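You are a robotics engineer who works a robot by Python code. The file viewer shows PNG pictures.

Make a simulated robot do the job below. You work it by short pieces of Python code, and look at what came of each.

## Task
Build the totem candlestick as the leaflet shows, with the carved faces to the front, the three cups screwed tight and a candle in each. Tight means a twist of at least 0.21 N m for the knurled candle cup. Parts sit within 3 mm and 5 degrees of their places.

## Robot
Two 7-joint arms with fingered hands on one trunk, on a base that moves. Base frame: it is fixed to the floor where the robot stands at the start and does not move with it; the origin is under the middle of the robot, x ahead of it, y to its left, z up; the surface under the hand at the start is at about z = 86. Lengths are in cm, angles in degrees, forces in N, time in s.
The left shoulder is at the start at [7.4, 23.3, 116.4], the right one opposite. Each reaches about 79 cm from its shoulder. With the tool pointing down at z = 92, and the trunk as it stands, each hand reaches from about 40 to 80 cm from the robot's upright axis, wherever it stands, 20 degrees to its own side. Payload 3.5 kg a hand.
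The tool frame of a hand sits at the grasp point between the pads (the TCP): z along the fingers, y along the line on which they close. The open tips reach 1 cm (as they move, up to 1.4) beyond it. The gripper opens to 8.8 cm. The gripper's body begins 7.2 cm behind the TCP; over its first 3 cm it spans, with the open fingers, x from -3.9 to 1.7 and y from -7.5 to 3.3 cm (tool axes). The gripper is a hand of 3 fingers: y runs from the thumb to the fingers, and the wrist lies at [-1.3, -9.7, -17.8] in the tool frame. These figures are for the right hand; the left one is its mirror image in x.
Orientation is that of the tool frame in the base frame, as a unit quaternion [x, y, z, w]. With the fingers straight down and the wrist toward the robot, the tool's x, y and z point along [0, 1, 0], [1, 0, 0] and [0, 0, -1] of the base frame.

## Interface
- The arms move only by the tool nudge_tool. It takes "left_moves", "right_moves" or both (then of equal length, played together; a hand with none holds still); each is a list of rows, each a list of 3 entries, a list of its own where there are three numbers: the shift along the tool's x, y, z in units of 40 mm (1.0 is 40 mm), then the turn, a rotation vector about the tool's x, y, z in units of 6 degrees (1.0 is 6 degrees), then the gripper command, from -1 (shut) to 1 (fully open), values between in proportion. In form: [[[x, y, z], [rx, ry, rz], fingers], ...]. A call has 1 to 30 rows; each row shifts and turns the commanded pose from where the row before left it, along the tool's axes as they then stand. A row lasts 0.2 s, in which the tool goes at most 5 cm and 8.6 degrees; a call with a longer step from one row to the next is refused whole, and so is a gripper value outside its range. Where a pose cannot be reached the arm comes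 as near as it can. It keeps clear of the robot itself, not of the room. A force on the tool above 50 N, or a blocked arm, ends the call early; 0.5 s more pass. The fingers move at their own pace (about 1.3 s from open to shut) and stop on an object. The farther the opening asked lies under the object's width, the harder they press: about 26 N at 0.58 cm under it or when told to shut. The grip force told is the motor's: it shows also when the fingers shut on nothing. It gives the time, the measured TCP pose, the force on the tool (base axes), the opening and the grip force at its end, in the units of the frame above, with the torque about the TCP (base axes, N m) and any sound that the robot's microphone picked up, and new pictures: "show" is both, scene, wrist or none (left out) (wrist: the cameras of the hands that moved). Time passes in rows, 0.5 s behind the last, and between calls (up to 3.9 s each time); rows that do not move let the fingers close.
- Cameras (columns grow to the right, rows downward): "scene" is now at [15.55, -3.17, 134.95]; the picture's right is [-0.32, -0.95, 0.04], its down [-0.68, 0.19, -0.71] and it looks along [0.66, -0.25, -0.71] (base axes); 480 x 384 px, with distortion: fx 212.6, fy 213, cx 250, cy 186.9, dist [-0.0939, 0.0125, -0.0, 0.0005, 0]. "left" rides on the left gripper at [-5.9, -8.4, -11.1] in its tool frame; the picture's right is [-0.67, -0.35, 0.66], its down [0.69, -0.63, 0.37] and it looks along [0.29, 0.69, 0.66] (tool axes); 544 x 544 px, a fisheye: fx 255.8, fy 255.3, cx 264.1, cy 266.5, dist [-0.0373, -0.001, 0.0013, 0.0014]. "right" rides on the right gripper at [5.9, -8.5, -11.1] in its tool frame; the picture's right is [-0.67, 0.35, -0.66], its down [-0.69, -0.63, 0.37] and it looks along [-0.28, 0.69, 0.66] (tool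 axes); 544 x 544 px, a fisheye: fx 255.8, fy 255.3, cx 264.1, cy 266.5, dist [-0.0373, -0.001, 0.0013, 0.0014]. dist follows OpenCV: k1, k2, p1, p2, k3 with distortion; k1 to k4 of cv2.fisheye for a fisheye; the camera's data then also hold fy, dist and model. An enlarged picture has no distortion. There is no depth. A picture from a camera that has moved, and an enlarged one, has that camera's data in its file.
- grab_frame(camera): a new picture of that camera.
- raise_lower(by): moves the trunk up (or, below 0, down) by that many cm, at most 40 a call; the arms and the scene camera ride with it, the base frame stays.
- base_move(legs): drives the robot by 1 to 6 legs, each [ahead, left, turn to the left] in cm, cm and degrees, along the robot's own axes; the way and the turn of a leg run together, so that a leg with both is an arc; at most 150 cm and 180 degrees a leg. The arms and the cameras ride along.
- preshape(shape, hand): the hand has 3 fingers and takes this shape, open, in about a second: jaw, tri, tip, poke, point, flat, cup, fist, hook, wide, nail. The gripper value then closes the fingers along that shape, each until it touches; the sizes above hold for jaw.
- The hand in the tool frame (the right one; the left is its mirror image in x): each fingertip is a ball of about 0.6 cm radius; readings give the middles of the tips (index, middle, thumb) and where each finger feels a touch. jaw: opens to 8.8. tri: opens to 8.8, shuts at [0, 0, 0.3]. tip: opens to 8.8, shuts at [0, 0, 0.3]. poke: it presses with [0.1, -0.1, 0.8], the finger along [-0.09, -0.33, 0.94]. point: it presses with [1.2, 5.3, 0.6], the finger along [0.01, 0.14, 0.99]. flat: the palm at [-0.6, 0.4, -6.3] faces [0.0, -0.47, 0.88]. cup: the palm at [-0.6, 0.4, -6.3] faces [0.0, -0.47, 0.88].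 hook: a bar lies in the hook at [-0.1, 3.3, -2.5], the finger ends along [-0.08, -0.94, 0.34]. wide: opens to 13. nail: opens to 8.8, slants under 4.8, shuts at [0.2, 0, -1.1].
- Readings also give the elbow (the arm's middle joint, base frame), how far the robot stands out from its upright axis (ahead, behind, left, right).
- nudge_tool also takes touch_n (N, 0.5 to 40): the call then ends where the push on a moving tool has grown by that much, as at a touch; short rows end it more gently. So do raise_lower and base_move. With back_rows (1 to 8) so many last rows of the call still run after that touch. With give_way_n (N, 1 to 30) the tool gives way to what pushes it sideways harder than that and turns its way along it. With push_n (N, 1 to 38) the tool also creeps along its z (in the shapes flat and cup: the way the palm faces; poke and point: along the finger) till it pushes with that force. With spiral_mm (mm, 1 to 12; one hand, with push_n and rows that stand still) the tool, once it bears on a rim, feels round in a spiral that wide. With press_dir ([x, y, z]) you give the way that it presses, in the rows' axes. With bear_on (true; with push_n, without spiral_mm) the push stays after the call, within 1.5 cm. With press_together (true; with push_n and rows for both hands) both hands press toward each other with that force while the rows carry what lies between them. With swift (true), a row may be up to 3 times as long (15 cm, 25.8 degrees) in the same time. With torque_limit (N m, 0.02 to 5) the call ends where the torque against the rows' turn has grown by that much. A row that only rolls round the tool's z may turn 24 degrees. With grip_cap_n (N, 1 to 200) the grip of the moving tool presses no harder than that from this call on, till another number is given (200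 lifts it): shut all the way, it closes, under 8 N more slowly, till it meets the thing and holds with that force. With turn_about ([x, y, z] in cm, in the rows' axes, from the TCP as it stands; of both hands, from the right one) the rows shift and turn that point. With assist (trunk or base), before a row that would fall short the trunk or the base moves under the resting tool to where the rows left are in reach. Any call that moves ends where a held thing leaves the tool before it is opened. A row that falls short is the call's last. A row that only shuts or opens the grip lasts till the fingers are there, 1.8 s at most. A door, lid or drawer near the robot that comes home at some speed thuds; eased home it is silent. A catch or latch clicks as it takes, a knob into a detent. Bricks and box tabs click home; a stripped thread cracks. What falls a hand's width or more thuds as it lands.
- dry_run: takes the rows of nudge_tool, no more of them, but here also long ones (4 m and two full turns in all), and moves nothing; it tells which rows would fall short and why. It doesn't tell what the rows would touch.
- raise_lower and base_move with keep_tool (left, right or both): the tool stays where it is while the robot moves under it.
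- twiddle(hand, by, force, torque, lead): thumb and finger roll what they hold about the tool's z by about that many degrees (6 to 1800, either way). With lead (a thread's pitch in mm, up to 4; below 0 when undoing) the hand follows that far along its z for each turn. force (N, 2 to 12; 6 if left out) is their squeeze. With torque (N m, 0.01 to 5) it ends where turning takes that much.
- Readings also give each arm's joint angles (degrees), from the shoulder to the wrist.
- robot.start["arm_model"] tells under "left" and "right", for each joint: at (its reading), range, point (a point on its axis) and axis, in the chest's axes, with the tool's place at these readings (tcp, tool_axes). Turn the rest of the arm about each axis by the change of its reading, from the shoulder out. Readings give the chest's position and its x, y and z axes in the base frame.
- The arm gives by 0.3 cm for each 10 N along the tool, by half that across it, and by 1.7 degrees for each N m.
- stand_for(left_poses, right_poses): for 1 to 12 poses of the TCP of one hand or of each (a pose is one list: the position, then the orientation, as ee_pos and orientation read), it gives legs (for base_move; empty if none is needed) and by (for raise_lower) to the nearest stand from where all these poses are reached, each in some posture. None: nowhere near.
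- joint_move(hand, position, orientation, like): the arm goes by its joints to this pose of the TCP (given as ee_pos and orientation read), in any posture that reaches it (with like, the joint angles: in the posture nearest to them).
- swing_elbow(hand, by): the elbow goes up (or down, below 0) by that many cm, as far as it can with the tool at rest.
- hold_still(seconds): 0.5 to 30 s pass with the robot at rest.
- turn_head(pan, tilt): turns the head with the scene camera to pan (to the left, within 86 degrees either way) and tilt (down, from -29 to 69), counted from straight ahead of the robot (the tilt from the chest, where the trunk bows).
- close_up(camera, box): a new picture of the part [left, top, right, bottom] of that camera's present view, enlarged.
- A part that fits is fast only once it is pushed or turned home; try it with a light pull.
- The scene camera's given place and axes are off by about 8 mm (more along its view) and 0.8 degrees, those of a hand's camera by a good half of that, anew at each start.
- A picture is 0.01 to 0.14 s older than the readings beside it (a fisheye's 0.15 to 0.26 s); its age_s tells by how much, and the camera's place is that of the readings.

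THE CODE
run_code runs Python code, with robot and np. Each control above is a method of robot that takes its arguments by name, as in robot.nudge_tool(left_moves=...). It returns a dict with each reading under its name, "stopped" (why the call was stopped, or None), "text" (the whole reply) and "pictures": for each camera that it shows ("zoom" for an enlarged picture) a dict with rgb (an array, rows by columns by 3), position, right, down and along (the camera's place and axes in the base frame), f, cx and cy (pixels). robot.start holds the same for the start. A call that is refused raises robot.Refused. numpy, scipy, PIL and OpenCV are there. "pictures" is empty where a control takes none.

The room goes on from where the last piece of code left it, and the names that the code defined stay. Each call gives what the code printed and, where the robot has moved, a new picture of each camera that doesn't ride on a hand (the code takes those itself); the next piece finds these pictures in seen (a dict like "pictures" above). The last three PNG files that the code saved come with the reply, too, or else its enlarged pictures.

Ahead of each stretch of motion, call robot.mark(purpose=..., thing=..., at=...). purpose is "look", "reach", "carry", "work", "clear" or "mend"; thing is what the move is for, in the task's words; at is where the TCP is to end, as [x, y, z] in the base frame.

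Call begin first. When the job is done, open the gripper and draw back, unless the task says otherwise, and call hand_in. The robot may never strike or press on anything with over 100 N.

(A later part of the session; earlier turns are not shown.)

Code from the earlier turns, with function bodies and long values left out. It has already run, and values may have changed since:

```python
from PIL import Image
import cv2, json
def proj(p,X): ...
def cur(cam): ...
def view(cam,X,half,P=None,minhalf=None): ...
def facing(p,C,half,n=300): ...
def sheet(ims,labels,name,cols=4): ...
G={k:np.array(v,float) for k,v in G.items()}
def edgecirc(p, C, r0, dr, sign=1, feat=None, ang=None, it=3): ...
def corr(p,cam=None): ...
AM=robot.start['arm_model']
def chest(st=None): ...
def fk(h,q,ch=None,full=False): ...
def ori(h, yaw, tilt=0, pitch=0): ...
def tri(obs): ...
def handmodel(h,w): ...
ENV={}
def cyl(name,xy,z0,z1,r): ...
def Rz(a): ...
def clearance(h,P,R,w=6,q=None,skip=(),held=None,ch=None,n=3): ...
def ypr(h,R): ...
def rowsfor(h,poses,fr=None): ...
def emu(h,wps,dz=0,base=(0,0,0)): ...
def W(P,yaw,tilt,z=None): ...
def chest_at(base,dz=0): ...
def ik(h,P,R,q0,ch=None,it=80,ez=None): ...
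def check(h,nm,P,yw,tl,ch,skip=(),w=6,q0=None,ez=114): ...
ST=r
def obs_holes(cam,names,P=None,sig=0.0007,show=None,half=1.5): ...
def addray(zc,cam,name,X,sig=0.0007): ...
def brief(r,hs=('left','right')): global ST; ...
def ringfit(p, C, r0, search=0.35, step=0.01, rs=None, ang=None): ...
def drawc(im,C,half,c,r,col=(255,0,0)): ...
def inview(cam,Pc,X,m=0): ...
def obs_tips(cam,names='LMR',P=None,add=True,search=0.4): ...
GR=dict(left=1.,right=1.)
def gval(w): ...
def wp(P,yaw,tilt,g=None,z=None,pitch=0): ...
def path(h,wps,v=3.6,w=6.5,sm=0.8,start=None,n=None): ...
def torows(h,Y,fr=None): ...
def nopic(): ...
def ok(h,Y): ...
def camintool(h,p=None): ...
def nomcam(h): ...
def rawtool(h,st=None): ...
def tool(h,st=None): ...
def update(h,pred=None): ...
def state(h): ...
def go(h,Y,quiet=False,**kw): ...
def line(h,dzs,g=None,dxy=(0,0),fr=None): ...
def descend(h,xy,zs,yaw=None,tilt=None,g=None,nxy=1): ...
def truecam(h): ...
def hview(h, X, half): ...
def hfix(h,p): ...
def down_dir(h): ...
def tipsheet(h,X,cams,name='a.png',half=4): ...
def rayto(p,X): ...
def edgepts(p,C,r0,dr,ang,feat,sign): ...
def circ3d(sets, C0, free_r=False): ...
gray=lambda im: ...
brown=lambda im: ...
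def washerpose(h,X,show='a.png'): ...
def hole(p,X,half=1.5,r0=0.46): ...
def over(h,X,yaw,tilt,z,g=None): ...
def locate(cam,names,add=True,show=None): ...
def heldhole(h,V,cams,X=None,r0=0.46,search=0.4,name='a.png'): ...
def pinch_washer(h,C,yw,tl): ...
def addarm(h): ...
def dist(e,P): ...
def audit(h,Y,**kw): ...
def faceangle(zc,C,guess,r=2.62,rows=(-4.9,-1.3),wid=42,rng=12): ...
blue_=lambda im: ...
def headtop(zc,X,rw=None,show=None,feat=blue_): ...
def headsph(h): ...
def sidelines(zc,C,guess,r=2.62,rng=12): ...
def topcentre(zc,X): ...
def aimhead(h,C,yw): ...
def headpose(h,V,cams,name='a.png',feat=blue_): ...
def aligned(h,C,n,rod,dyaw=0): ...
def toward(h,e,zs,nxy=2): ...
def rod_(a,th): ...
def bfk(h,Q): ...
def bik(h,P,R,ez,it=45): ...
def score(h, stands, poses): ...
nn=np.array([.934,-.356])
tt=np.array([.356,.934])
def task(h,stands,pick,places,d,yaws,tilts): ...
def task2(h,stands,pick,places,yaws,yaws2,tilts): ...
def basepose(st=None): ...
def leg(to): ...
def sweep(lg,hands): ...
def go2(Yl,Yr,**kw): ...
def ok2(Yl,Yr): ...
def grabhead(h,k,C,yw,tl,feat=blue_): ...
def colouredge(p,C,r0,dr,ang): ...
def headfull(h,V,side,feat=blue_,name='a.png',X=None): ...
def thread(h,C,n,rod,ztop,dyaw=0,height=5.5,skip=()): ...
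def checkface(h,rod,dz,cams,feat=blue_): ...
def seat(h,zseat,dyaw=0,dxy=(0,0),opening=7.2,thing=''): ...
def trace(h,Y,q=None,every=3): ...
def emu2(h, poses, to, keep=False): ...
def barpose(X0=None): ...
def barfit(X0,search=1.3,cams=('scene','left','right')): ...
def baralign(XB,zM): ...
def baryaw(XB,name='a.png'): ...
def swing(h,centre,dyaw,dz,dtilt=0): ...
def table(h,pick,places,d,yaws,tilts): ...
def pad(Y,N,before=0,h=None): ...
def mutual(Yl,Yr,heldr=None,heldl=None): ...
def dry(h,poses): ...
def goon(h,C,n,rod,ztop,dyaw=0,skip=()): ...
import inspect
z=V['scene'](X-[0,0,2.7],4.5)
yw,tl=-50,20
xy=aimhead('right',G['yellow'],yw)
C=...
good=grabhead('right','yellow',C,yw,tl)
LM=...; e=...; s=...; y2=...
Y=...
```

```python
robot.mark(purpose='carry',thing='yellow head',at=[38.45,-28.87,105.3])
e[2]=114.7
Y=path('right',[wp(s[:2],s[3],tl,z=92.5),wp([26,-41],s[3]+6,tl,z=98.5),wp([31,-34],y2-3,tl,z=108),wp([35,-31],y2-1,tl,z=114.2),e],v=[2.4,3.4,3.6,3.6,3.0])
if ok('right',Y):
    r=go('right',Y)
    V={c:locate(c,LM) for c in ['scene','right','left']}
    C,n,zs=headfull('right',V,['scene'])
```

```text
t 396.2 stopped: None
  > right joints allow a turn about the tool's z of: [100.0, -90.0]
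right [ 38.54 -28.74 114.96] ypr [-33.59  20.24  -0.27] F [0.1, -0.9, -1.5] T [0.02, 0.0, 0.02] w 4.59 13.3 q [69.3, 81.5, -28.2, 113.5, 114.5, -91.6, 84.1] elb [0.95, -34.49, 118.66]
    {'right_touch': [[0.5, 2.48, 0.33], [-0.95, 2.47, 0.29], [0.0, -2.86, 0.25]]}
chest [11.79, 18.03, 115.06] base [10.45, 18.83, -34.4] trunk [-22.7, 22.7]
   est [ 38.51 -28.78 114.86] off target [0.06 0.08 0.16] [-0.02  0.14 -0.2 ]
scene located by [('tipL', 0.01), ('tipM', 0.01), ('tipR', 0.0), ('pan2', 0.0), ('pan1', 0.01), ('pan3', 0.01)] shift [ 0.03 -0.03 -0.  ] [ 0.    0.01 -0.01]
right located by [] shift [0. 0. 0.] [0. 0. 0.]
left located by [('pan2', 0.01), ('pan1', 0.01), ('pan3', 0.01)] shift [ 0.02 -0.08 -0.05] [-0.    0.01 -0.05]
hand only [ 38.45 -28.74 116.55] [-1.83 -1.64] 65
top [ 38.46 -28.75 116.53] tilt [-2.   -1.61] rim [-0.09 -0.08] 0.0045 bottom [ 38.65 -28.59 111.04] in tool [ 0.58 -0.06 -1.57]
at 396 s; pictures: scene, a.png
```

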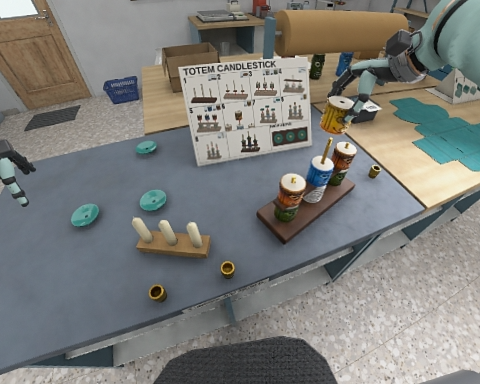

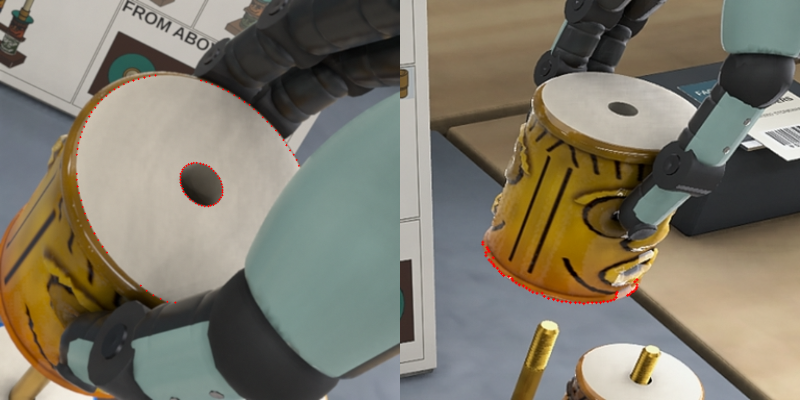

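```python
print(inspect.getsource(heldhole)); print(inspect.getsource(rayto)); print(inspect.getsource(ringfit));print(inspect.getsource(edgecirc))
ims=[]
for c in ['scene','left','right']:
    z=V[c](C,3.4); C2,r2,sc=ringfit(z,C,0.46,0.4); o,d=rayto(z,C2); off=(o+d*((C-o)@d))-C
    print(c,'centre',C2,r2,sc,'perp offset',off,'dir',d.round(2))
    ims.append(facing(z,C-[0,0,2],5,400)[0])
z=V['scene'](C-[0,0,2.7],4.5); print(sidelines(z,C-2.75*n+[0,0,2.75],85.5))
sheet(ims,['','',''],'a.png',3)
```

```text
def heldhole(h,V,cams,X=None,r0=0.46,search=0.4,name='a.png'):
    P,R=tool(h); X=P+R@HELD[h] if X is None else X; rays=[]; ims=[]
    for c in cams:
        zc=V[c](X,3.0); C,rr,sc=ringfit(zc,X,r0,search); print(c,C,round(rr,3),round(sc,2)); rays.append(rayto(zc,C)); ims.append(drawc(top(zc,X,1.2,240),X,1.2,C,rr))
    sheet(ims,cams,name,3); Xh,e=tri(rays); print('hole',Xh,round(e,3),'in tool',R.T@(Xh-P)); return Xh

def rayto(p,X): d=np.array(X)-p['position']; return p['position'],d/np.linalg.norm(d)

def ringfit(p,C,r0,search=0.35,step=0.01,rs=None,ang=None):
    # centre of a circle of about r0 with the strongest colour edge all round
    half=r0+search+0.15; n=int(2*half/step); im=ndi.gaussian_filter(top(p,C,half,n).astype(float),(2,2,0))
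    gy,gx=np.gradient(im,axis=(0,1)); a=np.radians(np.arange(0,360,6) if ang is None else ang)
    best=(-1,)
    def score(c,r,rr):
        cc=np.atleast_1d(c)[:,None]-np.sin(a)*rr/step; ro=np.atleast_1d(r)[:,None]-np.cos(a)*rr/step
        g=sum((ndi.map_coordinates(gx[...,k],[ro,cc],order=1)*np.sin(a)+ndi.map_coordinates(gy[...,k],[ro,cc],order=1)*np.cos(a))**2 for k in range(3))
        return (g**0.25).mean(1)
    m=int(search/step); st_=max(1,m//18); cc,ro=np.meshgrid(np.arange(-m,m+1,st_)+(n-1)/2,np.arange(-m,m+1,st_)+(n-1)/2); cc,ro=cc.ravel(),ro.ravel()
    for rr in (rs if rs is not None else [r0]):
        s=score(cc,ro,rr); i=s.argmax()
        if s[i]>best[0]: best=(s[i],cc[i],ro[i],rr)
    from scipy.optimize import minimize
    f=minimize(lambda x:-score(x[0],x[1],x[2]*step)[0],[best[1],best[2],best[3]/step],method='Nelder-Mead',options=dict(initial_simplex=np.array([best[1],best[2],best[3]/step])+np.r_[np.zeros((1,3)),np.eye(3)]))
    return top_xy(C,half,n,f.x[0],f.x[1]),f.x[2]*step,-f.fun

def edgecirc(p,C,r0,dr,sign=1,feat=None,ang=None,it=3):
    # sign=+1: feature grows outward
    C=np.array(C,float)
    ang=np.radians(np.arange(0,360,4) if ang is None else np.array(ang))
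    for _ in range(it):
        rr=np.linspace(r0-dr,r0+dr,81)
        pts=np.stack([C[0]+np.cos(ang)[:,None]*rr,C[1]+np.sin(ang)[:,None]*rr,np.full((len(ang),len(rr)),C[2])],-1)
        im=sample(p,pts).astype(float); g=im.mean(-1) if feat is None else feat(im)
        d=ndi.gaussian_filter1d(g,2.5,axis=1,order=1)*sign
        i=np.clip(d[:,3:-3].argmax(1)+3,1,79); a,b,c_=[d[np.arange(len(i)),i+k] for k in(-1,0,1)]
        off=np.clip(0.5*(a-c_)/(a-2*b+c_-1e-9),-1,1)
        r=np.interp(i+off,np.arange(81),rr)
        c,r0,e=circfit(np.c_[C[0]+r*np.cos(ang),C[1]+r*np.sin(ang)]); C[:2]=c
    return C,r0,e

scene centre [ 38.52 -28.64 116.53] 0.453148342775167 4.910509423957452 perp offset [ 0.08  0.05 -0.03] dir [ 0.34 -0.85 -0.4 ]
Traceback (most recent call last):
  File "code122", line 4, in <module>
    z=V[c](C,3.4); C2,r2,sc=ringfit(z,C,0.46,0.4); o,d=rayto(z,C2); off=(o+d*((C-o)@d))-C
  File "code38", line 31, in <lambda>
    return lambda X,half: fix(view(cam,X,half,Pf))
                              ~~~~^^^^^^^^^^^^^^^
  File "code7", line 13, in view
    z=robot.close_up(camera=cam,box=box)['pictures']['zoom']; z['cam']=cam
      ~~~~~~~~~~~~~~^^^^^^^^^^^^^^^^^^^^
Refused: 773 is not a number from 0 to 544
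at 396 s; pictures: 1818_zoom.png
```

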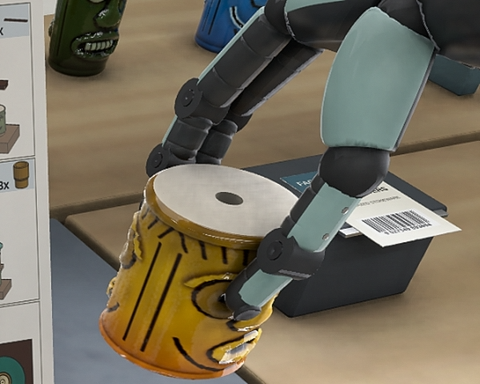

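```python
C=C+np.array([0.08,0.05,-0.03])
z=V['scene'](C-[0,0,2.7],4.5); sl=sidelines(z,C-2.75*n+[0,0,2.75],85.5); print(sl)
dy=float(np.clip(85.5-sl[0],-3,3))*0.7
dz_=C[2]-aligned('right',C,n,G['tipM'])[2]; zseat=thread('right',C,n,'tipM',106.92,dy,skip=('stackR','stackL')); print(zseat,dz_)
if zseat: checkface('right','tipM',dz_,['scene'])
else: nopic()
```

```text
(np.float64(84.4), np.float64(9.25), np.float64(-1.5))
aligned [ 38.25 -28.88 114.87 -33.07  17.7    0.61  -1.  ]
t 398.4 stopped: stopped in row 7 (right hand): the force on the tool changed by as much as was asked; the commanded pose now lies on the row's line, as far along as the tool got
  > right joints allow a turn about the tool's z of: [100.0, -90.0]
  > stopped in row 7 (right hand): the force on the tool changed by as much as was asked; the commanded pose now lies on the row's line, as far along as the tool got
right [ 38.32 -28.94 112.28] ypr [-33.57  17.78   0.78] F [-0.2, 0.1, 0.9] T [0.01, -0.02, 0.0] w 4.68 13.9 q [66.5, 81.7, -29.3, 115.4, 111.9, -90.4, 83.1] elb [0.21, -34.62, 117.89]
    {'right_touch': [[0.41, 2.38, 0.36], [-0.84, 2.37, 0.29], [-0.03, -2.94, 0.25]]}
chest [11.79, 18.04, 115.06] base [10.45, 18.83, -34.4] trunk [-22.7, 22.7]
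   est [ 38.27 -28.94 112.29] off target [ 0.02 -0.06  2.16] [-0.47  0.12  0.18]
False 1.6366821240197424
at 398 s; pictures: scene, none.png
```

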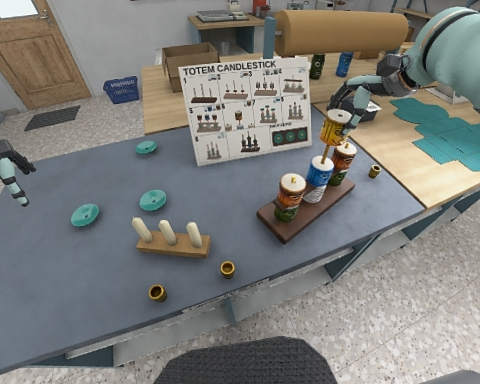

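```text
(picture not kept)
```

```python
V={c:locate(c,LM) for c in ['scene','right']}
C,n,zs=headfull('right',V,['scene'])
z=V['scene'](C,3.4); C2,r2,sc=ringfit(z,C,0.46,0.4); o,d=rayto(z,C2); off=(o+d*((C-o)@d))-C
Cz=o+d*((108.37+5.5-o[2])/d[2])
print('scene',C2,r2,sc,off,'at contact height',Cz,'bottom',Cz-5.5*n,'rod',G['tipM'])
zz=V['scene'](G['tipM']+[0,0,1.5],5); zh=V['right'](G['tipM']+[0,0,0],8)
Image.fromarray(np.hstack([cv2.resize(zz['rgb'],(625,500)),cv2.resize(zh['rgb'],(500,500))])).save('b.png')
```

```text
scene located by [('tipL', 0.01), ('tipR', 0.0), ('pan2', 0.0), ('pan1', 0.01), ('pan3', 0.01)] shift [ 0.03 -0.02  0.01] [ 0.    0.01 -0.01]
right located by [] shift [0. 0. 0.] [0. 0. 0.]
hand only [ 38.11 -28.9  113.89] [0.5  0.14] 64
top [ 38.13 -28.91 113.86] tilt [0.16 0.11] rim [ 0. -0.] 0.0039 bottom [ 38.11 -28.92 108.36] in tool [ 0.43 -0.16 -1.51]
scene [ 38.11 -28.83 113.86] 0.46254304899369275 5.241172082583927 [ 0.01  0.02 -0.03] at contact height [ 38.1  -28.81 113.87] bottom [ 38.09 -28.82 108.37] rod [ 38.34 -28.75 108.37]
at 398 s; pictures: a.png, b.png
```

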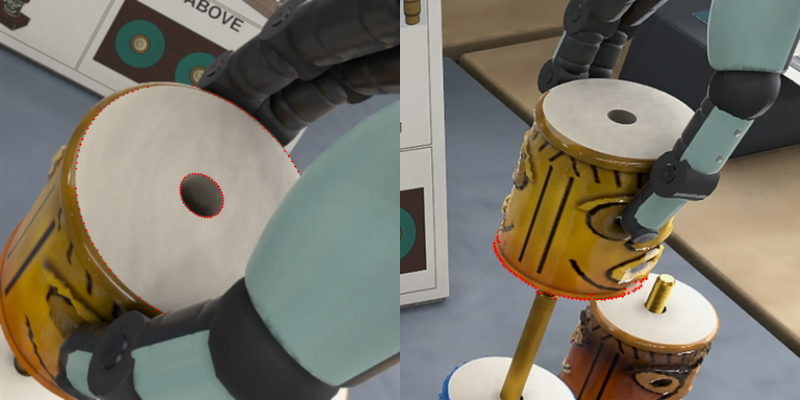

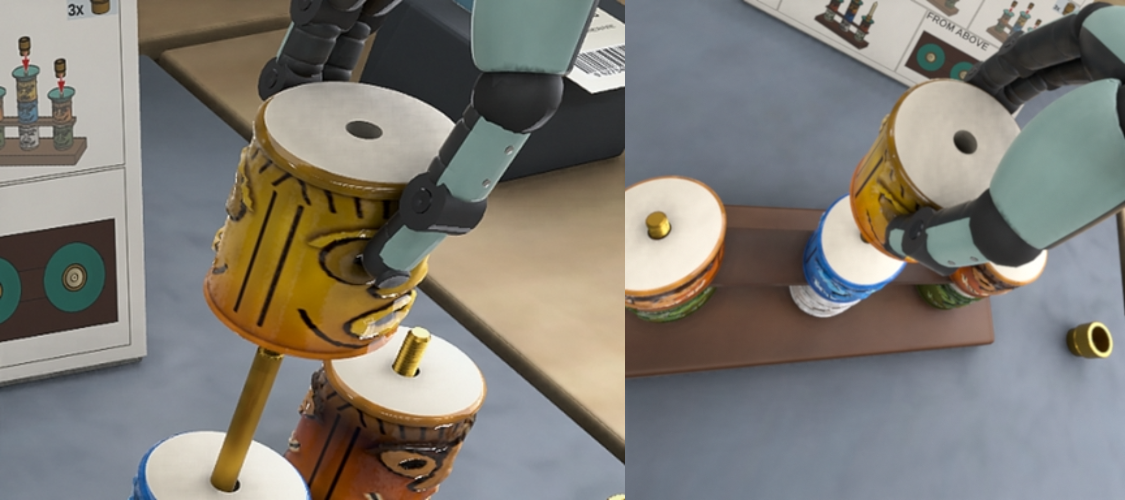

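```python
robot.mark(purpose='mend',thing='yellow head',at=[38.5,-28.85,105.3])
s=state('right'); Cc=np.array([38.105,-28.85,113.87]); dz_=Cc[2]-s[2]; zseat=106.92-dz_
e=s.copy(); e[:2]+=G['tipM'][:2]-Cc[:2]
up=s.copy(); up[2]+=0.3
Y=np.r_[[up],toward('right',e,s[2]+np.array([0.3,0.15,-0.05,-0.3,-0.6,-1.0,-1.5,-2.1]),nxy=1)]
if ok('right',Y):
    r=go('right',Y,touch_n=5)
nopic()
```

```text
t 400.6 stopped: None
  > right joints allow a turn about the tool's z of: [70.0, -100.0]
right [ 38.42 -28.87 110.12] ypr [-33.54  17.83   0.62] F [2.0, -0.8, -2.3] T [-0.01, -0.04, 0.03] w 4.69 13.9 q [63.0, 81.5, -29.3, 116.9, 108.3, -87.3, 82.4] elb [-0.27, -34.71, 117.29]
    {'right_touch': [[0.3, 2.35, 0.25], [-0.87, 2.43, 0.27], [-0.08, -2.89, 0.23]]}
chest [11.81, 18.02, 115.06] base [10.45, 18.83, -34.4] trunk [-22.7, 22.7]
   est [ 38.45 -28.89 110.17] off target [-0.05 -0.04 -0.02] [ 0.04  0.01 -0.09]
at 401 s; pictures: scene, none.png
```

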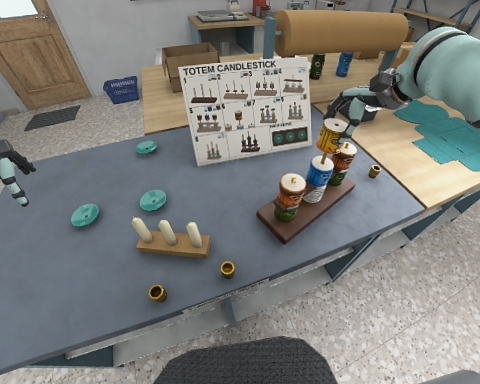

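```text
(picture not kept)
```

```python
robot.mark(purpose='carry',thing='yellow head',at=[38.5,-28.85,105.3])
e2=state('right'); e2[2]=zseat+0.6
Y=path('right',[e2],v=1.4,sm=1.0); audit('right',Y,skip=('rodM','stackM'),w=5,dry=False)
if ok('right',Y):
    r=go('right',Y)
    checkface('right','tipM',dz_,['scene'])
```

```text
right 6 rows; end q [ 57.  79. -30. 118. 101. -82.  81.] e 0.0 elbow [ -0. -35. 115.] [(2.3, 'body', 'rodM', 5), (5.9, 'fing', 'stackR', 5), (6.8, 'fing', 'stackL', 5), (7.4, 'fing', 'rodR', 5), (7.5, 'body', 'stackM', 5), (8.4, 'fing', 'rodL', 5)]
t 402.8 stopped: None
  > right joints allow a turn about the tool's z of: [70.0, -100.0]
right [ 38.3  -28.91 105.95] ypr [-33.39  17.74   0.65] F [2.0, 2.1, 0.3] T [-0.02, -0.03, -0.01] w 4.65 14.0 q [56.3, 80.8, -29.5, 119.1, 101.1, -81.7, 81.1] elb [-0.8, -34.4, 115.45]
    {'right_touch': [[0.38, 2.36, 0.28], [-0.85, 2.37, 0.34], [0.08, -2.92, 0.22]]}
chest [11.95, 18.16, 115.07] base [10.45, 18.84, -34.4] trunk [-22.7, 22.7]
   est [ 38.38 -28.94 105.91] off target [-0.07 -0.06 -0.03] [ 0.06 -0.02 -0.05]
scene located by [('tipL', 0.01), ('tipM', 0.01), ('pan2', 0.01), ('pan1', 0.01), ('pan3', 0.02)] shift [ 0.01 -0.02  0.01] [ 0.01  0.01 -0.01]
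scene az 112 centre [-0.09 -0.09] 2.55 lines err [np.float64(2.7), np.float64(-0.3)] (np.float64(88.2), np.float64(9.0), np.float64(-2.0))
at 403 s; pictures: scene, a.png
```

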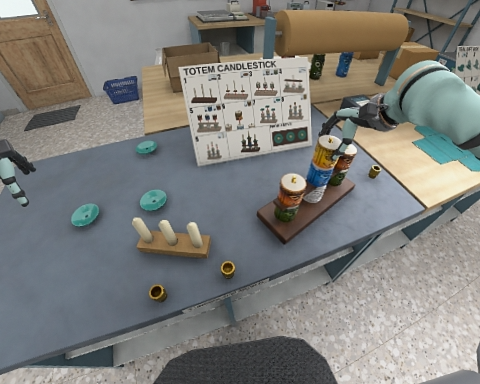

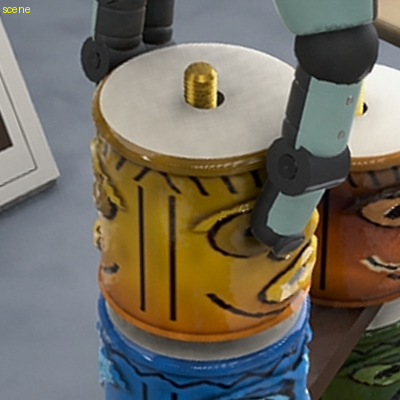

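```python
print(seat('right',zseat,dyaw=-0.8,dxy=(0.04,0.06),thing='yellow head'))
cyl('stackM',G['tipM'],88,107,2.85)
checkface('right','tipM',106.92-tool('right')[0][2],['scene'])
```

```text
t 404.6 stopped: stopped in row 6 (right hand): the force on the tool changed by as much as was asked; the commanded pose now lies on the row's line, as far along as the tool got
  > right joints allow a turn about the tool's z of: [70.0, -100.0]
  > stopped in row 6 (right hand): the force on the tool changed by as much as was asked; the commanded pose now lies on the row's line, as far along as the tool got
right [ 38.35 -28.9  105.38] ypr [-33.94  17.87   0.53] F [0.4, 0.0, -0.7] T [0.01, -0.06, 0.0] w 4.57 13.8 q [55.8, 80.5, -29.9, 119.5, 99.7, -81.3, 81.9] elb [-0.83, -34.8, 115.14]
    {'right_touch': [[0.38, 2.44, 0.29], [-0.86, 2.36, 0.29], [-0.05, -2.91, 0.19]]}
chest [11.91, 18.12, 115.07] base [10.45, 18.83, -34.4] trunk [-22.7, 22.7]
   est [ 38.39 -28.94 105.34] off target [-0.03 -0.06  0.54] [ 0.33  0.04 -0.07]
t 405.9 stopped: None
  > right joints allow a turn about the tool's z of: [70.0, -100.0]
right [ 38.39 -28.89 105.33] ypr [-33.97  17.82   0.69] F [-0.3, -0.7, -0.2] T [0.0, -0.02, 0.0] w 7.15 0.0 q [55.9, 80.4, -30.0, 119.5, 99.7, -81.4, 82.1] elb [-0.62, -34.88, 115.26]
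    {'right_mean force': [0.18, 0.15, 0.28]}
chest [12.04, 17.96, 114.94] base [10.45, 18.83, -34.4] trunk [-22.7, 22.7]
   est [ 38.39 -28.94 105.32] off target [-0.    0.   -0.01] [-0.04 -0.06  0.11]
True
scene located by [('tipL', 0.01), ('tipM', 0.01), ('pan2', 0.0), ('pan1', 0.01), ('pan3', 0.01)] shift [ 0.02 -0.02  0.  ] [ 0.01  0.   -0.01]
scene az 112 centre [-0.11  0.  ] 2.55 lines err [np.float64(1.4), np.float64(-1.0)] (np.float64(86.9), np.float64(9.0), np.float64(-1.99))
at 406 s; pictures: scene, a.png
```

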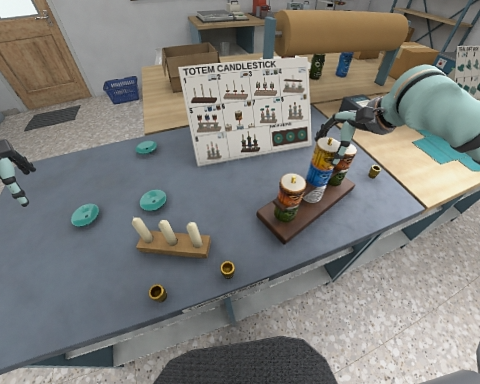

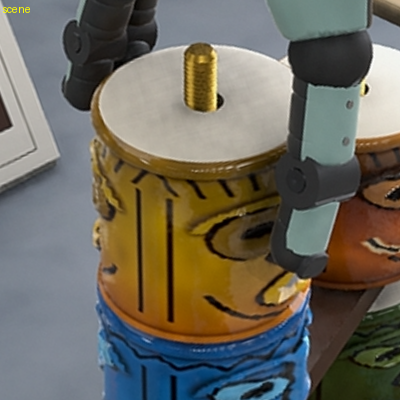

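```python
print(ST['left_gripper_width'] if 'left_gripper_width' in ST else [k for k in ST], GR)
b=basepose(); print(b)
def look_at(h,P,yaws,tilt=0,w=8.8,skip=(),q0=None):
    for yw in yaws:
        q=np.array(ST[h+'_joint angles'] if q0 is None else q0); s=state(h)
        for u in np.linspace(0,1,12)[1:]:
            p=s[:3]+(np.array(P)-s[:3])*u+[0,0,10*np.sin(np.pi*u)]; q,e,m=ik(h,p,ori(h,s[3]+(yw-s[3])*u,s[4]+(tilt-s[4])*u),q,it=25)
        print(h,yw,q.round(),round(e,1),fk(h,q,None,True)[2][3].round(),clearance(h,np.array(P),ori(h,yw,tilt),w,q,skip=skip+('left arm','right arm'),n=3))
for k in ('left arm','right arm'): ENV.pop(k,None)
print('pan2 right'); look_at('right',[67.74,4.16,87.4],[-40,-25,-10,5,20,35],skip=('pan2',))
print('R right'); look_at('right',[37.56,-38.72,102.8],[-50,-35,-20,-5,10],skip=('stackR','rodR'))
print('pan1 left'); look_at('left',[75.81,21.19,87.4],[-40,-25,-10,5],skip=('pan1',))
print('pan2 left'); look_at('left',[67.74,4.16,87.4],[-70,-55,-40,-25],skip=('pan2',))
print('L left'); look_at('left',[39.12,-18.78,102.8],[-90,-75,-60,-45,-30],skip=('stackL','rodL'))
print('M left'); look_at('left',[38.34,-28.75,108.3],[-90,-75,-60,-45,-30],skip=('stackM','rodM'))
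print('R left'); look_at('left',[37.56,-38.72,102.8],[-120,-90,-75,-60,-45,-30],skip=('stackR','rodR'))
print(robot.dry_run(left_moves=rowsfor('left',[(np.array([91.92,-4.6,87.4]),ori('left',-32,0),1)]))['text'])
nopic()
```

```text
8.27 {'left': 1.0, 'right': 0.6363636363636362}
[ 10.88  18.75 -34.29]
pan2 right
right -40 [ 95. -18. -73.  26.  68. -82. 101.] 0.0 [ 33.  -1. 110.] [(1.8, 'body', 'can1'), (2.7, 'fore', 'can1'), (2.8, 'body', 'pan2')]
right -25 [ 90.  -9. -71.  41.  63. -78.  89.] 0.0 [ 33.  -6. 109.] [(2.2, 'body', 'can1'), (2.8, 'body', 'pan2'), (2.8, 'fore', 'can1')]
right -10 [ 87.  -5. -67.  47.  62. -72.  71.] 0.0 [ 33.  -9. 108.] [(1.1, 'cam', 'can1'), (2.8, 'body', 'pan2'), (2.9, 'fore', 'can3')]
right 5 [ 84.  -3. -62.  48.  65. -65.  48.] 0.0 [ 32. -10. 107.] [(-0.3, 'cam', 'can1'), (2.8, 'body', 'pan2'), (3.2, 'fore', 'can3')]
right 20 [ 83.  -3. -56.  44.  74. -62.  22.] 0.0 [ 32. -10. 107.] [(0.8, 'cam', 'can1'), (2.6, 'cam', 'can2'), (2.8, 'body', 'pan2')]
right 35 [ 84.  -7. -49.  33.  85. -64.  -6.] 0.0 [ 32.  -8. 107.] [(2.7, 'cam', 'can2'), (2.8, 'body', 'pan2'), (3.2, 'cam', 'can1')]
R right
right -50 [ 64.  77. -42. 109.  90. -98.  91.] 0.0 [  2. -35. 116.] [(3.8, 'fing', 'stackM'), (3.9, 'body', 'stackM'), (4.0, 'body', 'rodR')]
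right -35 [ 58.  78. -35. 107.  92. -89.  69.] 0.0 [  1. -35. 114.] [(4.0, 'body', 'rodR'), (4.5, 'body', 'stackR'), (4.6, 'body', 'stackM')]
right -20 [ 53.  77. -28. 104.  99. -84.  47.] 0.0 [  0. -35. 113.] [(4.0, 'body', 'rodR'), (4.5, 'body', 'stackR'), (5.3, 'body', 'stackM')]
right -5 [ 51.  74. -23.  98. 108. -85.  26.] 0.0 [  1. -35. 112.] [(4.0, 'body', 'rodR'), (4.5, 'body', 'stackR'), (5.9, 'body', 'stackM')]
right 10 [ 52.  70. -20.  91. 118. -92.   9.] 0.0 [  2. -35. 110.] [(4.0, 'body', 'rodR'), (4.5, 'body', 'stackR'), (5.3, 'fing', 'stackM')]
pan1 left
left -40 [ 74.  88. -90. 104.  72. -35.  56.] 0.0 [ 56.  50. 119.] [(2.8, 'body', 'pan1'), (4.6, 'body', 'table'), (10.6, 'cam', 'pan1')]
left -25 [ 75.  87. -90. 107.  63. -48.  84.] 0.0 [ 56.  49. 119.] [(2.8, 'body', 'pan1'), (4.6, 'body', 'table'), (9.7, 'cam', 'can1')]
left -10 [ 77.  84. -91. 108.  63. -63. 105.] 0.0 [ 57.  48. 118.] [(2.8, 'body', 'pan1'), (4.6, 'body', 'table'), (8.6, 'cam', 'can1')]
left 5 [ 79.  80. -92. 107.  69. -76. 123.] 0.0 [ 58.  46. 118.] [(2.8, 'body', 'pan1'), (4.6, 'body', 'table'), (8.9, 'cam', 'can1')]
pan2 left
left -70 [ 77.  67. -83. 100.  83. -41.  33.] 0.0 [ 60.  40. 115.] [(0.1, 'cam', 'can1'), (2.8, 'body', 'pan2'), (4.6, 'body', 'table')]
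left -55 [ 78.  66. -84. 104.  69. -50.  64.] 0.0 [ 60.  40. 115.] [(0.0, 'cam', 'can1'), (2.8, 'body', 'pan2'), (3.1, 'cam', 'can2')]
left -40 [ 80.  64. -85. 106.  64. -62.  89.] 0.0 [ 60.  38. 115.] [(2.1, 'cam', 'can1'), (2.4, 'cam', 'can2'), (2.8, 'body', 'can1')]
left -25 [ 82.  61. -88. 106.  66. -75. 110.] 0.0 [ 60.  36. 115.] [(2.0, 'body', 'can1'), (2.7, 'fore', 'can1'), (2.8, 'body', 'pan2')]
L left
left -90 [102.  24. -71.  93.  93. -73.  60.] 0.0 [ 54.  16. 119.] [(0.7, 'fing', 'stackM'), (3.1, 'fing', 'rodM'), (4.0, 'body', 'rodL')]
left -75 [105.  23. -74.  95.  89. -80.  83.] 0.0 [ 53.  15. 121.] [(0.9, 'fing', 'stackM'), (3.4, 'fing', 'rodM'), (4.0, 'body', 'rodL')]
left -60 [109.  20. -77.  94.  91. -89. 103.] 0.0 [ 52.  14. 122.] [(1.9, 'fing', 'stackM'), (4.0, 'body', 'rodL'), (4.3, 'body', 'stackM')]
left -45 [113.  16. -80.  91.  97. -98. 122.] 0.0 [ 50.  12. 124.] [(3.3, 'fing', 'stackM'), (4.0, 'body', 'rodL'), (4.5, 'body', 'stackL')]
left -30 [ 118.   12.  -84.   86.  105. -105.  138.] 0.0 [ 47.  11. 125.] [(4.0, 'body', 'rodL'), (4.5, 'body', 'stackL'), (4.5, 'fing', 'stackM')]
M left
left -90 [111.   4. -64.  55. 102. -76.  42.] 0.0 [ 46.   9. 121.] [(4.0, 'body', 'rodM'), (4.5, 'body', 'stackM'), (6.3, 'fing', 'rodR')]
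left -75 [113.   4. -68.  57.  97. -80.  63.] 0.0 [ 45.   8. 122.] [(4.0, 'body', 'rodM'), (4.5, 'body', 'stackM'), (6.4, 'fing', 'stackR')]
left -60 [117.   1. -71.  56.  96. -87.  82.] 0.0 [ 43.   8. 123.] [(4.0, 'body', 'rodM'), (4.5, 'body', 'stackM'), (6.7, 'fing', 'stackR')]
left -45 [120.  -3. -74.  50. 100. -94.  98.] 0.0 [ 41.   6. 124.] [(4.0, 'body', 'rodM'), (4.5, 'body', 'stackM'), (7.3, 'fing', 'stackR')]
left -30 [ 125.  -10.  -77.   37.  106. -102.  110.] 0.0 [ 37.   5. 124.] [(4.0, 'body', 'rodM'), (4.5, 'body', 'stackM'), (8.1, 'fing', 'stackR')]
R left
left -120 [105. -14. -57.  22. 114. -71. -14.] 8.6 [ 39.   5. 116.] [(2.4, 'fing', 'stackM'), (3.1, 'body', 'stackM'), (4.0, 'body', 'rodR')]
left -90 [113. -21. -65.  10. 106. -61.  13.] 4.9 [ 34.   4. 117.] [(1.5, 'fing', 'stackM'), (2.8, 'body', 'stackM'), (3.7, 'body', 'rodM')]
left -75 [112. -16. -68.  18.  93. -65.  41.] 6.8 [ 36.   4. 118.] [(2.0, 'fing', 'stackM'), (3.1, 'body', 'stackM'), (3.7, 'body', 'rodM')]
left -60 [118. -22. -69.   3.  91. -68.  53.] 7.8 [ 33.   4. 119.] [(3.0, 'fing', 'stackM'), (3.7, 'body', 'stackM'), (4.0, 'body', 'rodR')]
left -45 [116. -16. -74.  21.  87. -80.  84.] 9.6 [ 36.   4. 119.] [(4.0, 'body', 'rodR'), (4.2, 'fing', 'stackM'), (4.5, 'body', 'stackM')]
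left -30 [119. -16. -74.  18.  88. -89. 101.] 13.5 [ 35.   4. 120.] [(4.0, 'body', 'rodR'), (4.5, 'body', 'stackR'), (5.3, 'body', 'stackM')]
left hand would fall short: row 1 (row 1: the arm is stretched; short by 5.9 cm and 3.0 degrees; the last pose is in reach with the trunk moved by -10.0 cm; with assist the robot looks for a place from which the rows are in reach)
left fingertips at the last pose, as now bent (base frame): [[95.8, -7.8, 87.2], [96.6, -6.6, 87.1], [87.6, -2.0, 87.3]]
at 406 s; pictures: scene, none.png
```

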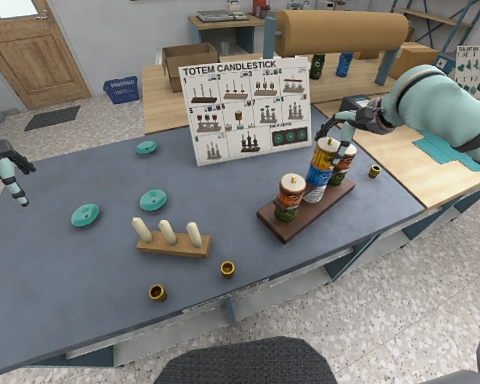

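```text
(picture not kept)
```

```python
print({k:ENV[k] for k in ('can1','can2','can3','rack','leaflet')})
P0=corr(cur('scene'),'scene'); P,R=tool('right')
z=corr(view('scene',P+R@np.array([0,-6,-9]),17,P0)); im=z['rgb'].copy(); im=cv2.resize(im,None,fx=2,fy=2)
for k,v in handmodel('right',7.2).items():
    for s_ in v:
        X=P+R@s_[:3]; u=proj(z,X[None])[0]*2; rr=s_[3]*z['f']*2/((X-z['position'])@z['along'])
        cv2.circle(im,tuple(np.round(u).astype(int)),int(rr),{'fing':(255,0,0),'body':(0,0,255),'cam':(0,255,0)}.get(k,(255,255,0)),1)
Image.fromarray(im).save('a.png')
```

```text
{'can1': ('cyl', array([55.96, 10.43]), 86, 98.2, 1.1), 'can2': ('cyl', array([51.59,  6.27]), 86, 98.2, 1.1), 'can3': ('cyl', array([47.28,  2.14]), 86, 98.2, 1.1), 'rack': ('box', array([51.6,  6.3, 87.2]), array([[ 0.72, -0.69,  0.  ],
       [ 0.69,  0.72,  0.  ],
       [ 0.  ,  0.  ,  1.  ]]), array([9. , 2.5, 1.3])), 'leaflet': ('box', array([ 69.72, -36.15,  99.15]), array([[ 0.81,  0.41,  0.43],
       [-0.36,  0.91, -0.19],
       [-0.47,  0.  ,  0.88]]), array([ 0.5, 21.3, 15. ]))}
at 406 s; pictures: a.png
```

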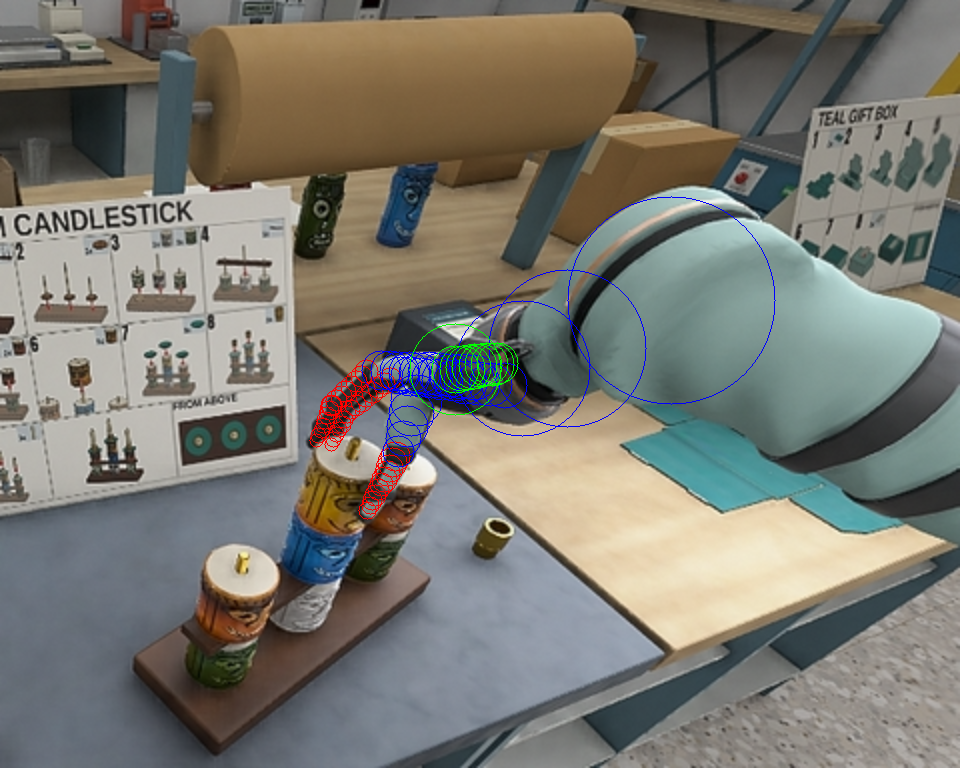

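```python
print(nn,tt)
stands=[]
for y in (19,12,6,0,-6):
    for hd in (-25,-35,-45,-55,-65):
        stands.append([ (3.6+0.356*y)/0.934,y,hd])
def best(h,P,yaws,tilt=0):
    m=score(h,stands,[[*P,y,tilt] for y in yaws]); return m.max(1),np.array(yaws)[m.argmax(1)]
T={}
T['p1']=best('left',[75.81,21.19,87.4],[-30,-15,0,15])
T['p2']=best('left',[67.74,4.16,87.4],[-105,-95])
T['p3']=best('left',[91.92,-4.6,87.4],[-40,-25,-10])
T['lL']=best('left',[39.12,-18.78,105.5],[-60,-45,-30])
T['lM']=best('left',[38.34,-28.75,111],[-70,-55,-40])
T['lR']=best('left',[37.56,-38.72,105.5],[-65,-55,-45])
T['rM']=best('right',[38.34,-28.75,112],[-45,-30,-15,0])
T['rL']=best('right',[39.12,-18.78,106],[-30,-15,0,15])
T['c1']=best('right',[43.63,14.83,89],[-10,10,30])
T['c2']=best('right',[38,0.93,89],[-30,-10,10,30])
T['c3']=best('right',[30.39,-54.03,89],[-70,-55,-40])
T['k1']=best('right',[55.96,10.43,96],[-30,-15,0])
T['kM']=best('right',[38.34,-28.75,121],[-45,-30,-15,0])
print('             ','  '.join(f'{k:>8}' for k in T))
for i,s_ in enumerate(stands): print(np.round(s_).astype(int),'  '.join(f'{int(v[0][i]):4d}@{v[1][i]:<4d}' for v in T.values()))
nopic()
```

```text
[ 0.93 -0.36] [0.36 0.93]
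                    p1        p2        p3        lL        lM        lR        rM        rL        c1        c2        c3        k1        kM
[ 11  19 -25]   29@15      29@-95    -92@-10     19@-60    -43@-70   -154@-65     24@0       13@15      20@10       0@30      16@-70     29@-15     15@0   
[ 11  19 -35]   24@15      29@-95    -50@-40     29@-60     11@-70    -40@-65     30@0       21@15      28@-10      9@30      22@-70     29@0       15@0   
[ 11  19 -45]   16@-30     22@-105    -8@-25     29@-60     21@-70    -22@-65     30@0       29@15      29@30      18@30      29@-70     21@0       15@0   
[ 11  19 -55]   21@-30     15@-105    25@-25     24@-60     29@-70     18@-65     30@0       29@15      22@30      26@30      29@-70     11@0       14@-15 
[ 11  19 -65]   21@15      17@-95     23@-10     17@-60     23@-70     30@-45     30@0       29@15      14@30      29@10       2@-70      1@0       13@-30 
[  8  12 -25]   29@15      29@-95    -81@-10     29@-60     13@-70    -63@-65     21@0       10@15      29@30      10@-10     16@-70     29@0       14@0   
[  8  12 -35]   17@15      29@-105   -39@-10     29@-60     23@-70      8@-65     29@0       19@15      25@30      17@-10     23@-70     18@0       14@0   
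[  8  12 -45]   17@-30     17@-105    -3@-10     24@-60     29@-70     23@-65     29@0       28@15      17@30      24@30      29@-70      8@0       14@0   
[  8  12 -55]   23@-15     16@-95     28@-10     14@-60     24@-70     29@-45     29@0       29@15       8@30      29@10      29@-70    -34@0       15@0   
[  8  12 -65]   16@15      23@-95     17@-10      6@-60     17@-70     29@-55     30@0       29@15       0@30      27@30      29@-70   -139@0       14@-15 
[  6   6 -25]   25@15      29@-95    -78@-10     29@-60     23@-70     11@-65     18@0       11@15      23@30      18@-10     16@-70     17@0       12@0   
[  6   6 -35]   16@15      24@-105   -31@-25     21@-60     29@-70     23@-65     26@0       20@15      14@30      28@-10     26@-70      6@0       13@0   
[  6   6 -45]   17@-30     16@-105     0@-10     13@-45     27@-70     29@-45     29@-15     29@15       5@30      29@30      29@-70    -73@0       14@0   
[  6   6 -55]   23@15      17@-95     26@-10      4@-45     20@-70     29@-55     29@0       29@15     -38@30      24@30      29@-70   -168@0       14@0   
[  6   6 -65]   14@15      23@-105    16@-10     -9@-30     16@-70     29@-65     30@0       29@15    -117@30      16@30      29@-70   -248@0       15@0   
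[  4   0 -25]   21@15      23@-95    -82@-10     20@-45     29@-70     23@-65     18@0       15@15      11@30      29@10      19@-70      3@0       12@-45 
[  4   0 -35]   16@-15     19@-105   -39@-10     11@-45     29@-70     29@-45     27@0       24@15       1@30      29@30      29@-70   -133@0       12@0   
[  4   0 -45]   19@-15     15@-95    -10@-10      2@-45     25@-70     29@-55     29@0       29@-15    -87@30      21@30      29@-70   -198@0       13@0   
[  4   0 -55]   20@15      19@-95     21@-10    -17@-30     16@-70     29@-55     29@-15     29@15    -165@30      12@30      29@-70   -296@0       14@0   
[  4   0 -65]   14@15      19@-105    15@-10    -56@-30      8@-70     23@-65     22@0       22@15    -224@30       4@30      29@-70   -339@0       13@-30 
[  2  -6 -25]   20@15      17@-95    -92@-10     12@-30     29@-70     29@-45     19@0       22@0      -29@30      27@30      20@-70   -163@-15     10@0   
[  2  -6 -35]   16@0       17@-95    -44@-10      3@-30     24@-70     29@-45     26@0       29@0     -140@30      18@30      29@-70   -305@-15     11@0   
[  2  -6 -45]   19@-15     16@-105   -30@-25    -26@-30     15@-70     29@-55     29@0       29@15    -218@30       9@30      29@-70   -384@0       13@0   
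[  2  -6 -55]   19@-30     18@-95      5@-10    -65@-60      7@-70     21@-55     25@0       22@15    -277@30       1@30      29@-70   -401@0       14@0   
[  2  -6 -65]   14@-30     16@-95     14@-10    -92@-60      1@-70     13@-45     16@0       14@15    -320@30     -75@30      29@-55   -420@0       11@-45
at 406 s; pictures: none.png
```

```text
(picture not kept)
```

```python
print(robot.start['text'][:2500]); print({k:v for k,v in ST.items() if k not in('text','pictures')})
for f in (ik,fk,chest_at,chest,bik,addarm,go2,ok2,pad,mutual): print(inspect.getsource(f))
nopic()
```

```text
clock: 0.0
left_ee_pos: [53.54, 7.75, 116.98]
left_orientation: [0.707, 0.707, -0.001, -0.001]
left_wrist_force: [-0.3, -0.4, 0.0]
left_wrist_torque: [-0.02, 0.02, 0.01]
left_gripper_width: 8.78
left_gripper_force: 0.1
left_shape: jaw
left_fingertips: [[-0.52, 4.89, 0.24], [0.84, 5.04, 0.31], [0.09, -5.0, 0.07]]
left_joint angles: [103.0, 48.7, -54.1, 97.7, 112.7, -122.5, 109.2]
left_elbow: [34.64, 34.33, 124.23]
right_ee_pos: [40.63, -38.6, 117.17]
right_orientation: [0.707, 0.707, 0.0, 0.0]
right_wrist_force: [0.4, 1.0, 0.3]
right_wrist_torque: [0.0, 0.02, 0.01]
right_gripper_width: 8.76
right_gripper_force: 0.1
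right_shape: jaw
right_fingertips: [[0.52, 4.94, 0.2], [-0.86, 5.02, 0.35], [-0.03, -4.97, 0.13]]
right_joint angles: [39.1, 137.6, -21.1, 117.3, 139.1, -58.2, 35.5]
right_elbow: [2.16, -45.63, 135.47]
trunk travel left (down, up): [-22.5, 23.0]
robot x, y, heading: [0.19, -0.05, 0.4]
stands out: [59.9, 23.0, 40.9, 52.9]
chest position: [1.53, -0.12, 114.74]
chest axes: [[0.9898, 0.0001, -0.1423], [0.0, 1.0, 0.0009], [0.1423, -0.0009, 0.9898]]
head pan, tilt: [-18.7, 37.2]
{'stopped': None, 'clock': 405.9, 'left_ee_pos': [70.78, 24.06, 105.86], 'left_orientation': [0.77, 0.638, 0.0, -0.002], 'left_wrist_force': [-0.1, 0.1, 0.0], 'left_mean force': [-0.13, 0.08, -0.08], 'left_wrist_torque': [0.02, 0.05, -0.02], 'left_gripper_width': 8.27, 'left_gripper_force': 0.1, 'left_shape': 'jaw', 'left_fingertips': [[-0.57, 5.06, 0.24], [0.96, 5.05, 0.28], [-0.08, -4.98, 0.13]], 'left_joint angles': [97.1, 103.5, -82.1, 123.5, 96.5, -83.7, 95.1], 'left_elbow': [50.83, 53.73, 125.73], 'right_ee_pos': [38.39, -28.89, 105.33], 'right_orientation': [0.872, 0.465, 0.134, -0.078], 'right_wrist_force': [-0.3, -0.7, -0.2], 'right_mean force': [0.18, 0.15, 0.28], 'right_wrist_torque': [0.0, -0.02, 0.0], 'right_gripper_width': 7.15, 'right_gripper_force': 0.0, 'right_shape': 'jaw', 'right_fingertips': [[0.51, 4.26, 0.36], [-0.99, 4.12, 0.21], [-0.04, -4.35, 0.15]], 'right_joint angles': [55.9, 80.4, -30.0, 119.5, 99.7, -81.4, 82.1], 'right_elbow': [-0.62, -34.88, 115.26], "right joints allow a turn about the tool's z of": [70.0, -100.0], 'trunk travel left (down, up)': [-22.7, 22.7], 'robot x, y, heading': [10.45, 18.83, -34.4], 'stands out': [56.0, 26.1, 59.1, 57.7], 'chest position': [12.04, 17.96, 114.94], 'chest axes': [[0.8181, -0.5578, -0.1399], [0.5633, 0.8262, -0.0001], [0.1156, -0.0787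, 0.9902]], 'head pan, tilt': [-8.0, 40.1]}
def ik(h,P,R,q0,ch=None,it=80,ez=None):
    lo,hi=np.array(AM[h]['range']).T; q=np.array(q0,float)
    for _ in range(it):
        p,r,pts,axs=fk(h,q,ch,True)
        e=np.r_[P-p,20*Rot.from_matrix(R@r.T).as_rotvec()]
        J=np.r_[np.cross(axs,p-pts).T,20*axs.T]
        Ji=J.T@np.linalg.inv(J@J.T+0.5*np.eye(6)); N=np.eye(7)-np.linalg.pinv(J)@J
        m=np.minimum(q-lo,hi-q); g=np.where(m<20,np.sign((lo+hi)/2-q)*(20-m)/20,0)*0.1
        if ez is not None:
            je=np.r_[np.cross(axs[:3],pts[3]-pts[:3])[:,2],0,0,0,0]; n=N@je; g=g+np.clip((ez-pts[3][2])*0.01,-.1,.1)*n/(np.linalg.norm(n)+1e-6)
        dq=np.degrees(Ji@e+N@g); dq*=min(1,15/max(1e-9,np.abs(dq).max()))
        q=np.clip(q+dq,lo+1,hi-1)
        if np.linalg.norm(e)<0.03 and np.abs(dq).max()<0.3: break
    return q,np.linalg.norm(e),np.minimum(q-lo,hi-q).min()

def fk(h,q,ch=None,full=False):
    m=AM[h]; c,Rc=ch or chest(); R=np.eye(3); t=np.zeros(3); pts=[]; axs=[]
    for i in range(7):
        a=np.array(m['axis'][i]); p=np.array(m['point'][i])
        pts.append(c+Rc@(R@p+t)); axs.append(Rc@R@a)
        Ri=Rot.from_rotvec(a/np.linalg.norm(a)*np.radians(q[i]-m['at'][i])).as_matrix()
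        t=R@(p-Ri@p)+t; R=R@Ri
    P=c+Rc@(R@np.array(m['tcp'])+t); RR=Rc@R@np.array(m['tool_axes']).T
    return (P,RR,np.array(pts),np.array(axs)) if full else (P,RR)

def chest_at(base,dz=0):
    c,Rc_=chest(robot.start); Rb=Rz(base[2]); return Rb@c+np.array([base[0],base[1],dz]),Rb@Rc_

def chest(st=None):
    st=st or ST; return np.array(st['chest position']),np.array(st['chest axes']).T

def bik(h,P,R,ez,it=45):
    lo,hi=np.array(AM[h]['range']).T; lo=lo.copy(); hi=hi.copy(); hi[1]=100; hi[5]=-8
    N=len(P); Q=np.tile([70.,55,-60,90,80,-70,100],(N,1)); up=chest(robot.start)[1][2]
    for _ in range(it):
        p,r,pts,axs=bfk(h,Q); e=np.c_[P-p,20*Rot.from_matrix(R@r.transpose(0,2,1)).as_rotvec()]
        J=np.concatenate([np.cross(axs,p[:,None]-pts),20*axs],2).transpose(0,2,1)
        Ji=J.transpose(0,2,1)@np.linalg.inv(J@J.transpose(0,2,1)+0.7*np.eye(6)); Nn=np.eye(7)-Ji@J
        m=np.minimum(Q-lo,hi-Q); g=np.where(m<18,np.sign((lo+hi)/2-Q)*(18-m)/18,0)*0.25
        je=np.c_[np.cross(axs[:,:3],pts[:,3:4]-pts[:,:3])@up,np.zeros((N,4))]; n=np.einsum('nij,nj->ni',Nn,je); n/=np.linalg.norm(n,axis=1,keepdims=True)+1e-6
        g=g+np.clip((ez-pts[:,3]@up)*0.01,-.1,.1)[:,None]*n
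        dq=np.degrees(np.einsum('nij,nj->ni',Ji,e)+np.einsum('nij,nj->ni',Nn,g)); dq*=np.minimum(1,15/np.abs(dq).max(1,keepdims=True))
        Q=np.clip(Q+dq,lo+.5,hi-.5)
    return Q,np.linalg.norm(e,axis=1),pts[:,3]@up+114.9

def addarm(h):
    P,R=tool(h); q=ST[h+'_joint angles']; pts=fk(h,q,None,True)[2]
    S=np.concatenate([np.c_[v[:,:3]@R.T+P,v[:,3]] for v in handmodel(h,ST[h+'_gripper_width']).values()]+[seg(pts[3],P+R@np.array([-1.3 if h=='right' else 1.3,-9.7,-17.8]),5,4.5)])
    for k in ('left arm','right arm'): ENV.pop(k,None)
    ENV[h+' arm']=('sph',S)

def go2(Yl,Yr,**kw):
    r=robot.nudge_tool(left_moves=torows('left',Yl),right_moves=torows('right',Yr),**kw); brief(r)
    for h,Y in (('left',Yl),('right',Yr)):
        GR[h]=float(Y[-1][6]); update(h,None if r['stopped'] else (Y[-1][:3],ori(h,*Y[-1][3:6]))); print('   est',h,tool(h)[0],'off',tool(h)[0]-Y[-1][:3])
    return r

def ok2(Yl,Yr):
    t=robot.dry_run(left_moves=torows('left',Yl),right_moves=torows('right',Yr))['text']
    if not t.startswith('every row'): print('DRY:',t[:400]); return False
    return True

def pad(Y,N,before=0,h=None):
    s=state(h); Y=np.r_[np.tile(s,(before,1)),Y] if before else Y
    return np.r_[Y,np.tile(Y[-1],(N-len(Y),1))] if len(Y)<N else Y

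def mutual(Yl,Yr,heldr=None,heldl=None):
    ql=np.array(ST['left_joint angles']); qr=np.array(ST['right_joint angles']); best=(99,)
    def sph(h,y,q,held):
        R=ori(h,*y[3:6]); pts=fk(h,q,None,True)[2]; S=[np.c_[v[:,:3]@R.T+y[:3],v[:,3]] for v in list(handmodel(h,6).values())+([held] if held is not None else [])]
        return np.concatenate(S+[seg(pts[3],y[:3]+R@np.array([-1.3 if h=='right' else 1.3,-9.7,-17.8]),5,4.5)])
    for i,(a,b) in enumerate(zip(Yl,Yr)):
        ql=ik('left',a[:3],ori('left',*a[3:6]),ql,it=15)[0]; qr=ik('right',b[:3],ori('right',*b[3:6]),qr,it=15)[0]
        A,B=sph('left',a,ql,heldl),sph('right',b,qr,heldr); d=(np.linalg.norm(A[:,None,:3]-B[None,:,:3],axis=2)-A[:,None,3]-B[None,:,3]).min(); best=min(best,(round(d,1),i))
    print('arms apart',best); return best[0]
at 406 s; pictures: none.png
```

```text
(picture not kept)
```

```python
p=corr(cur('scene'),'scene')
z=robot.close_up(camera='scene',box=[180,160,480,384])['pictures']['zoom']
im=cv2.resize(z['rgb'],None,fx=2,fy=2)
def drawline(n_,zz,col):
    pts=np.array([np.r_[nn*n_+tt*t,zz] for t in np.linspace(-60,40,60)]); u=proj(z,pts)*2
    cv2.polylines(im,[np.round(u).astype(np.int32)],False,col,1)
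for n_,col in ((30,(255,0,0)),(35,(0,255,0)),(40,(0,0,255)),(45,(255,255,0))): drawline(n_,0,col)
drawline(31,86,(255,0,255))
Image.fromarray(im).save('a.png')
```

```text
at 406 s; pictures: a.png
```

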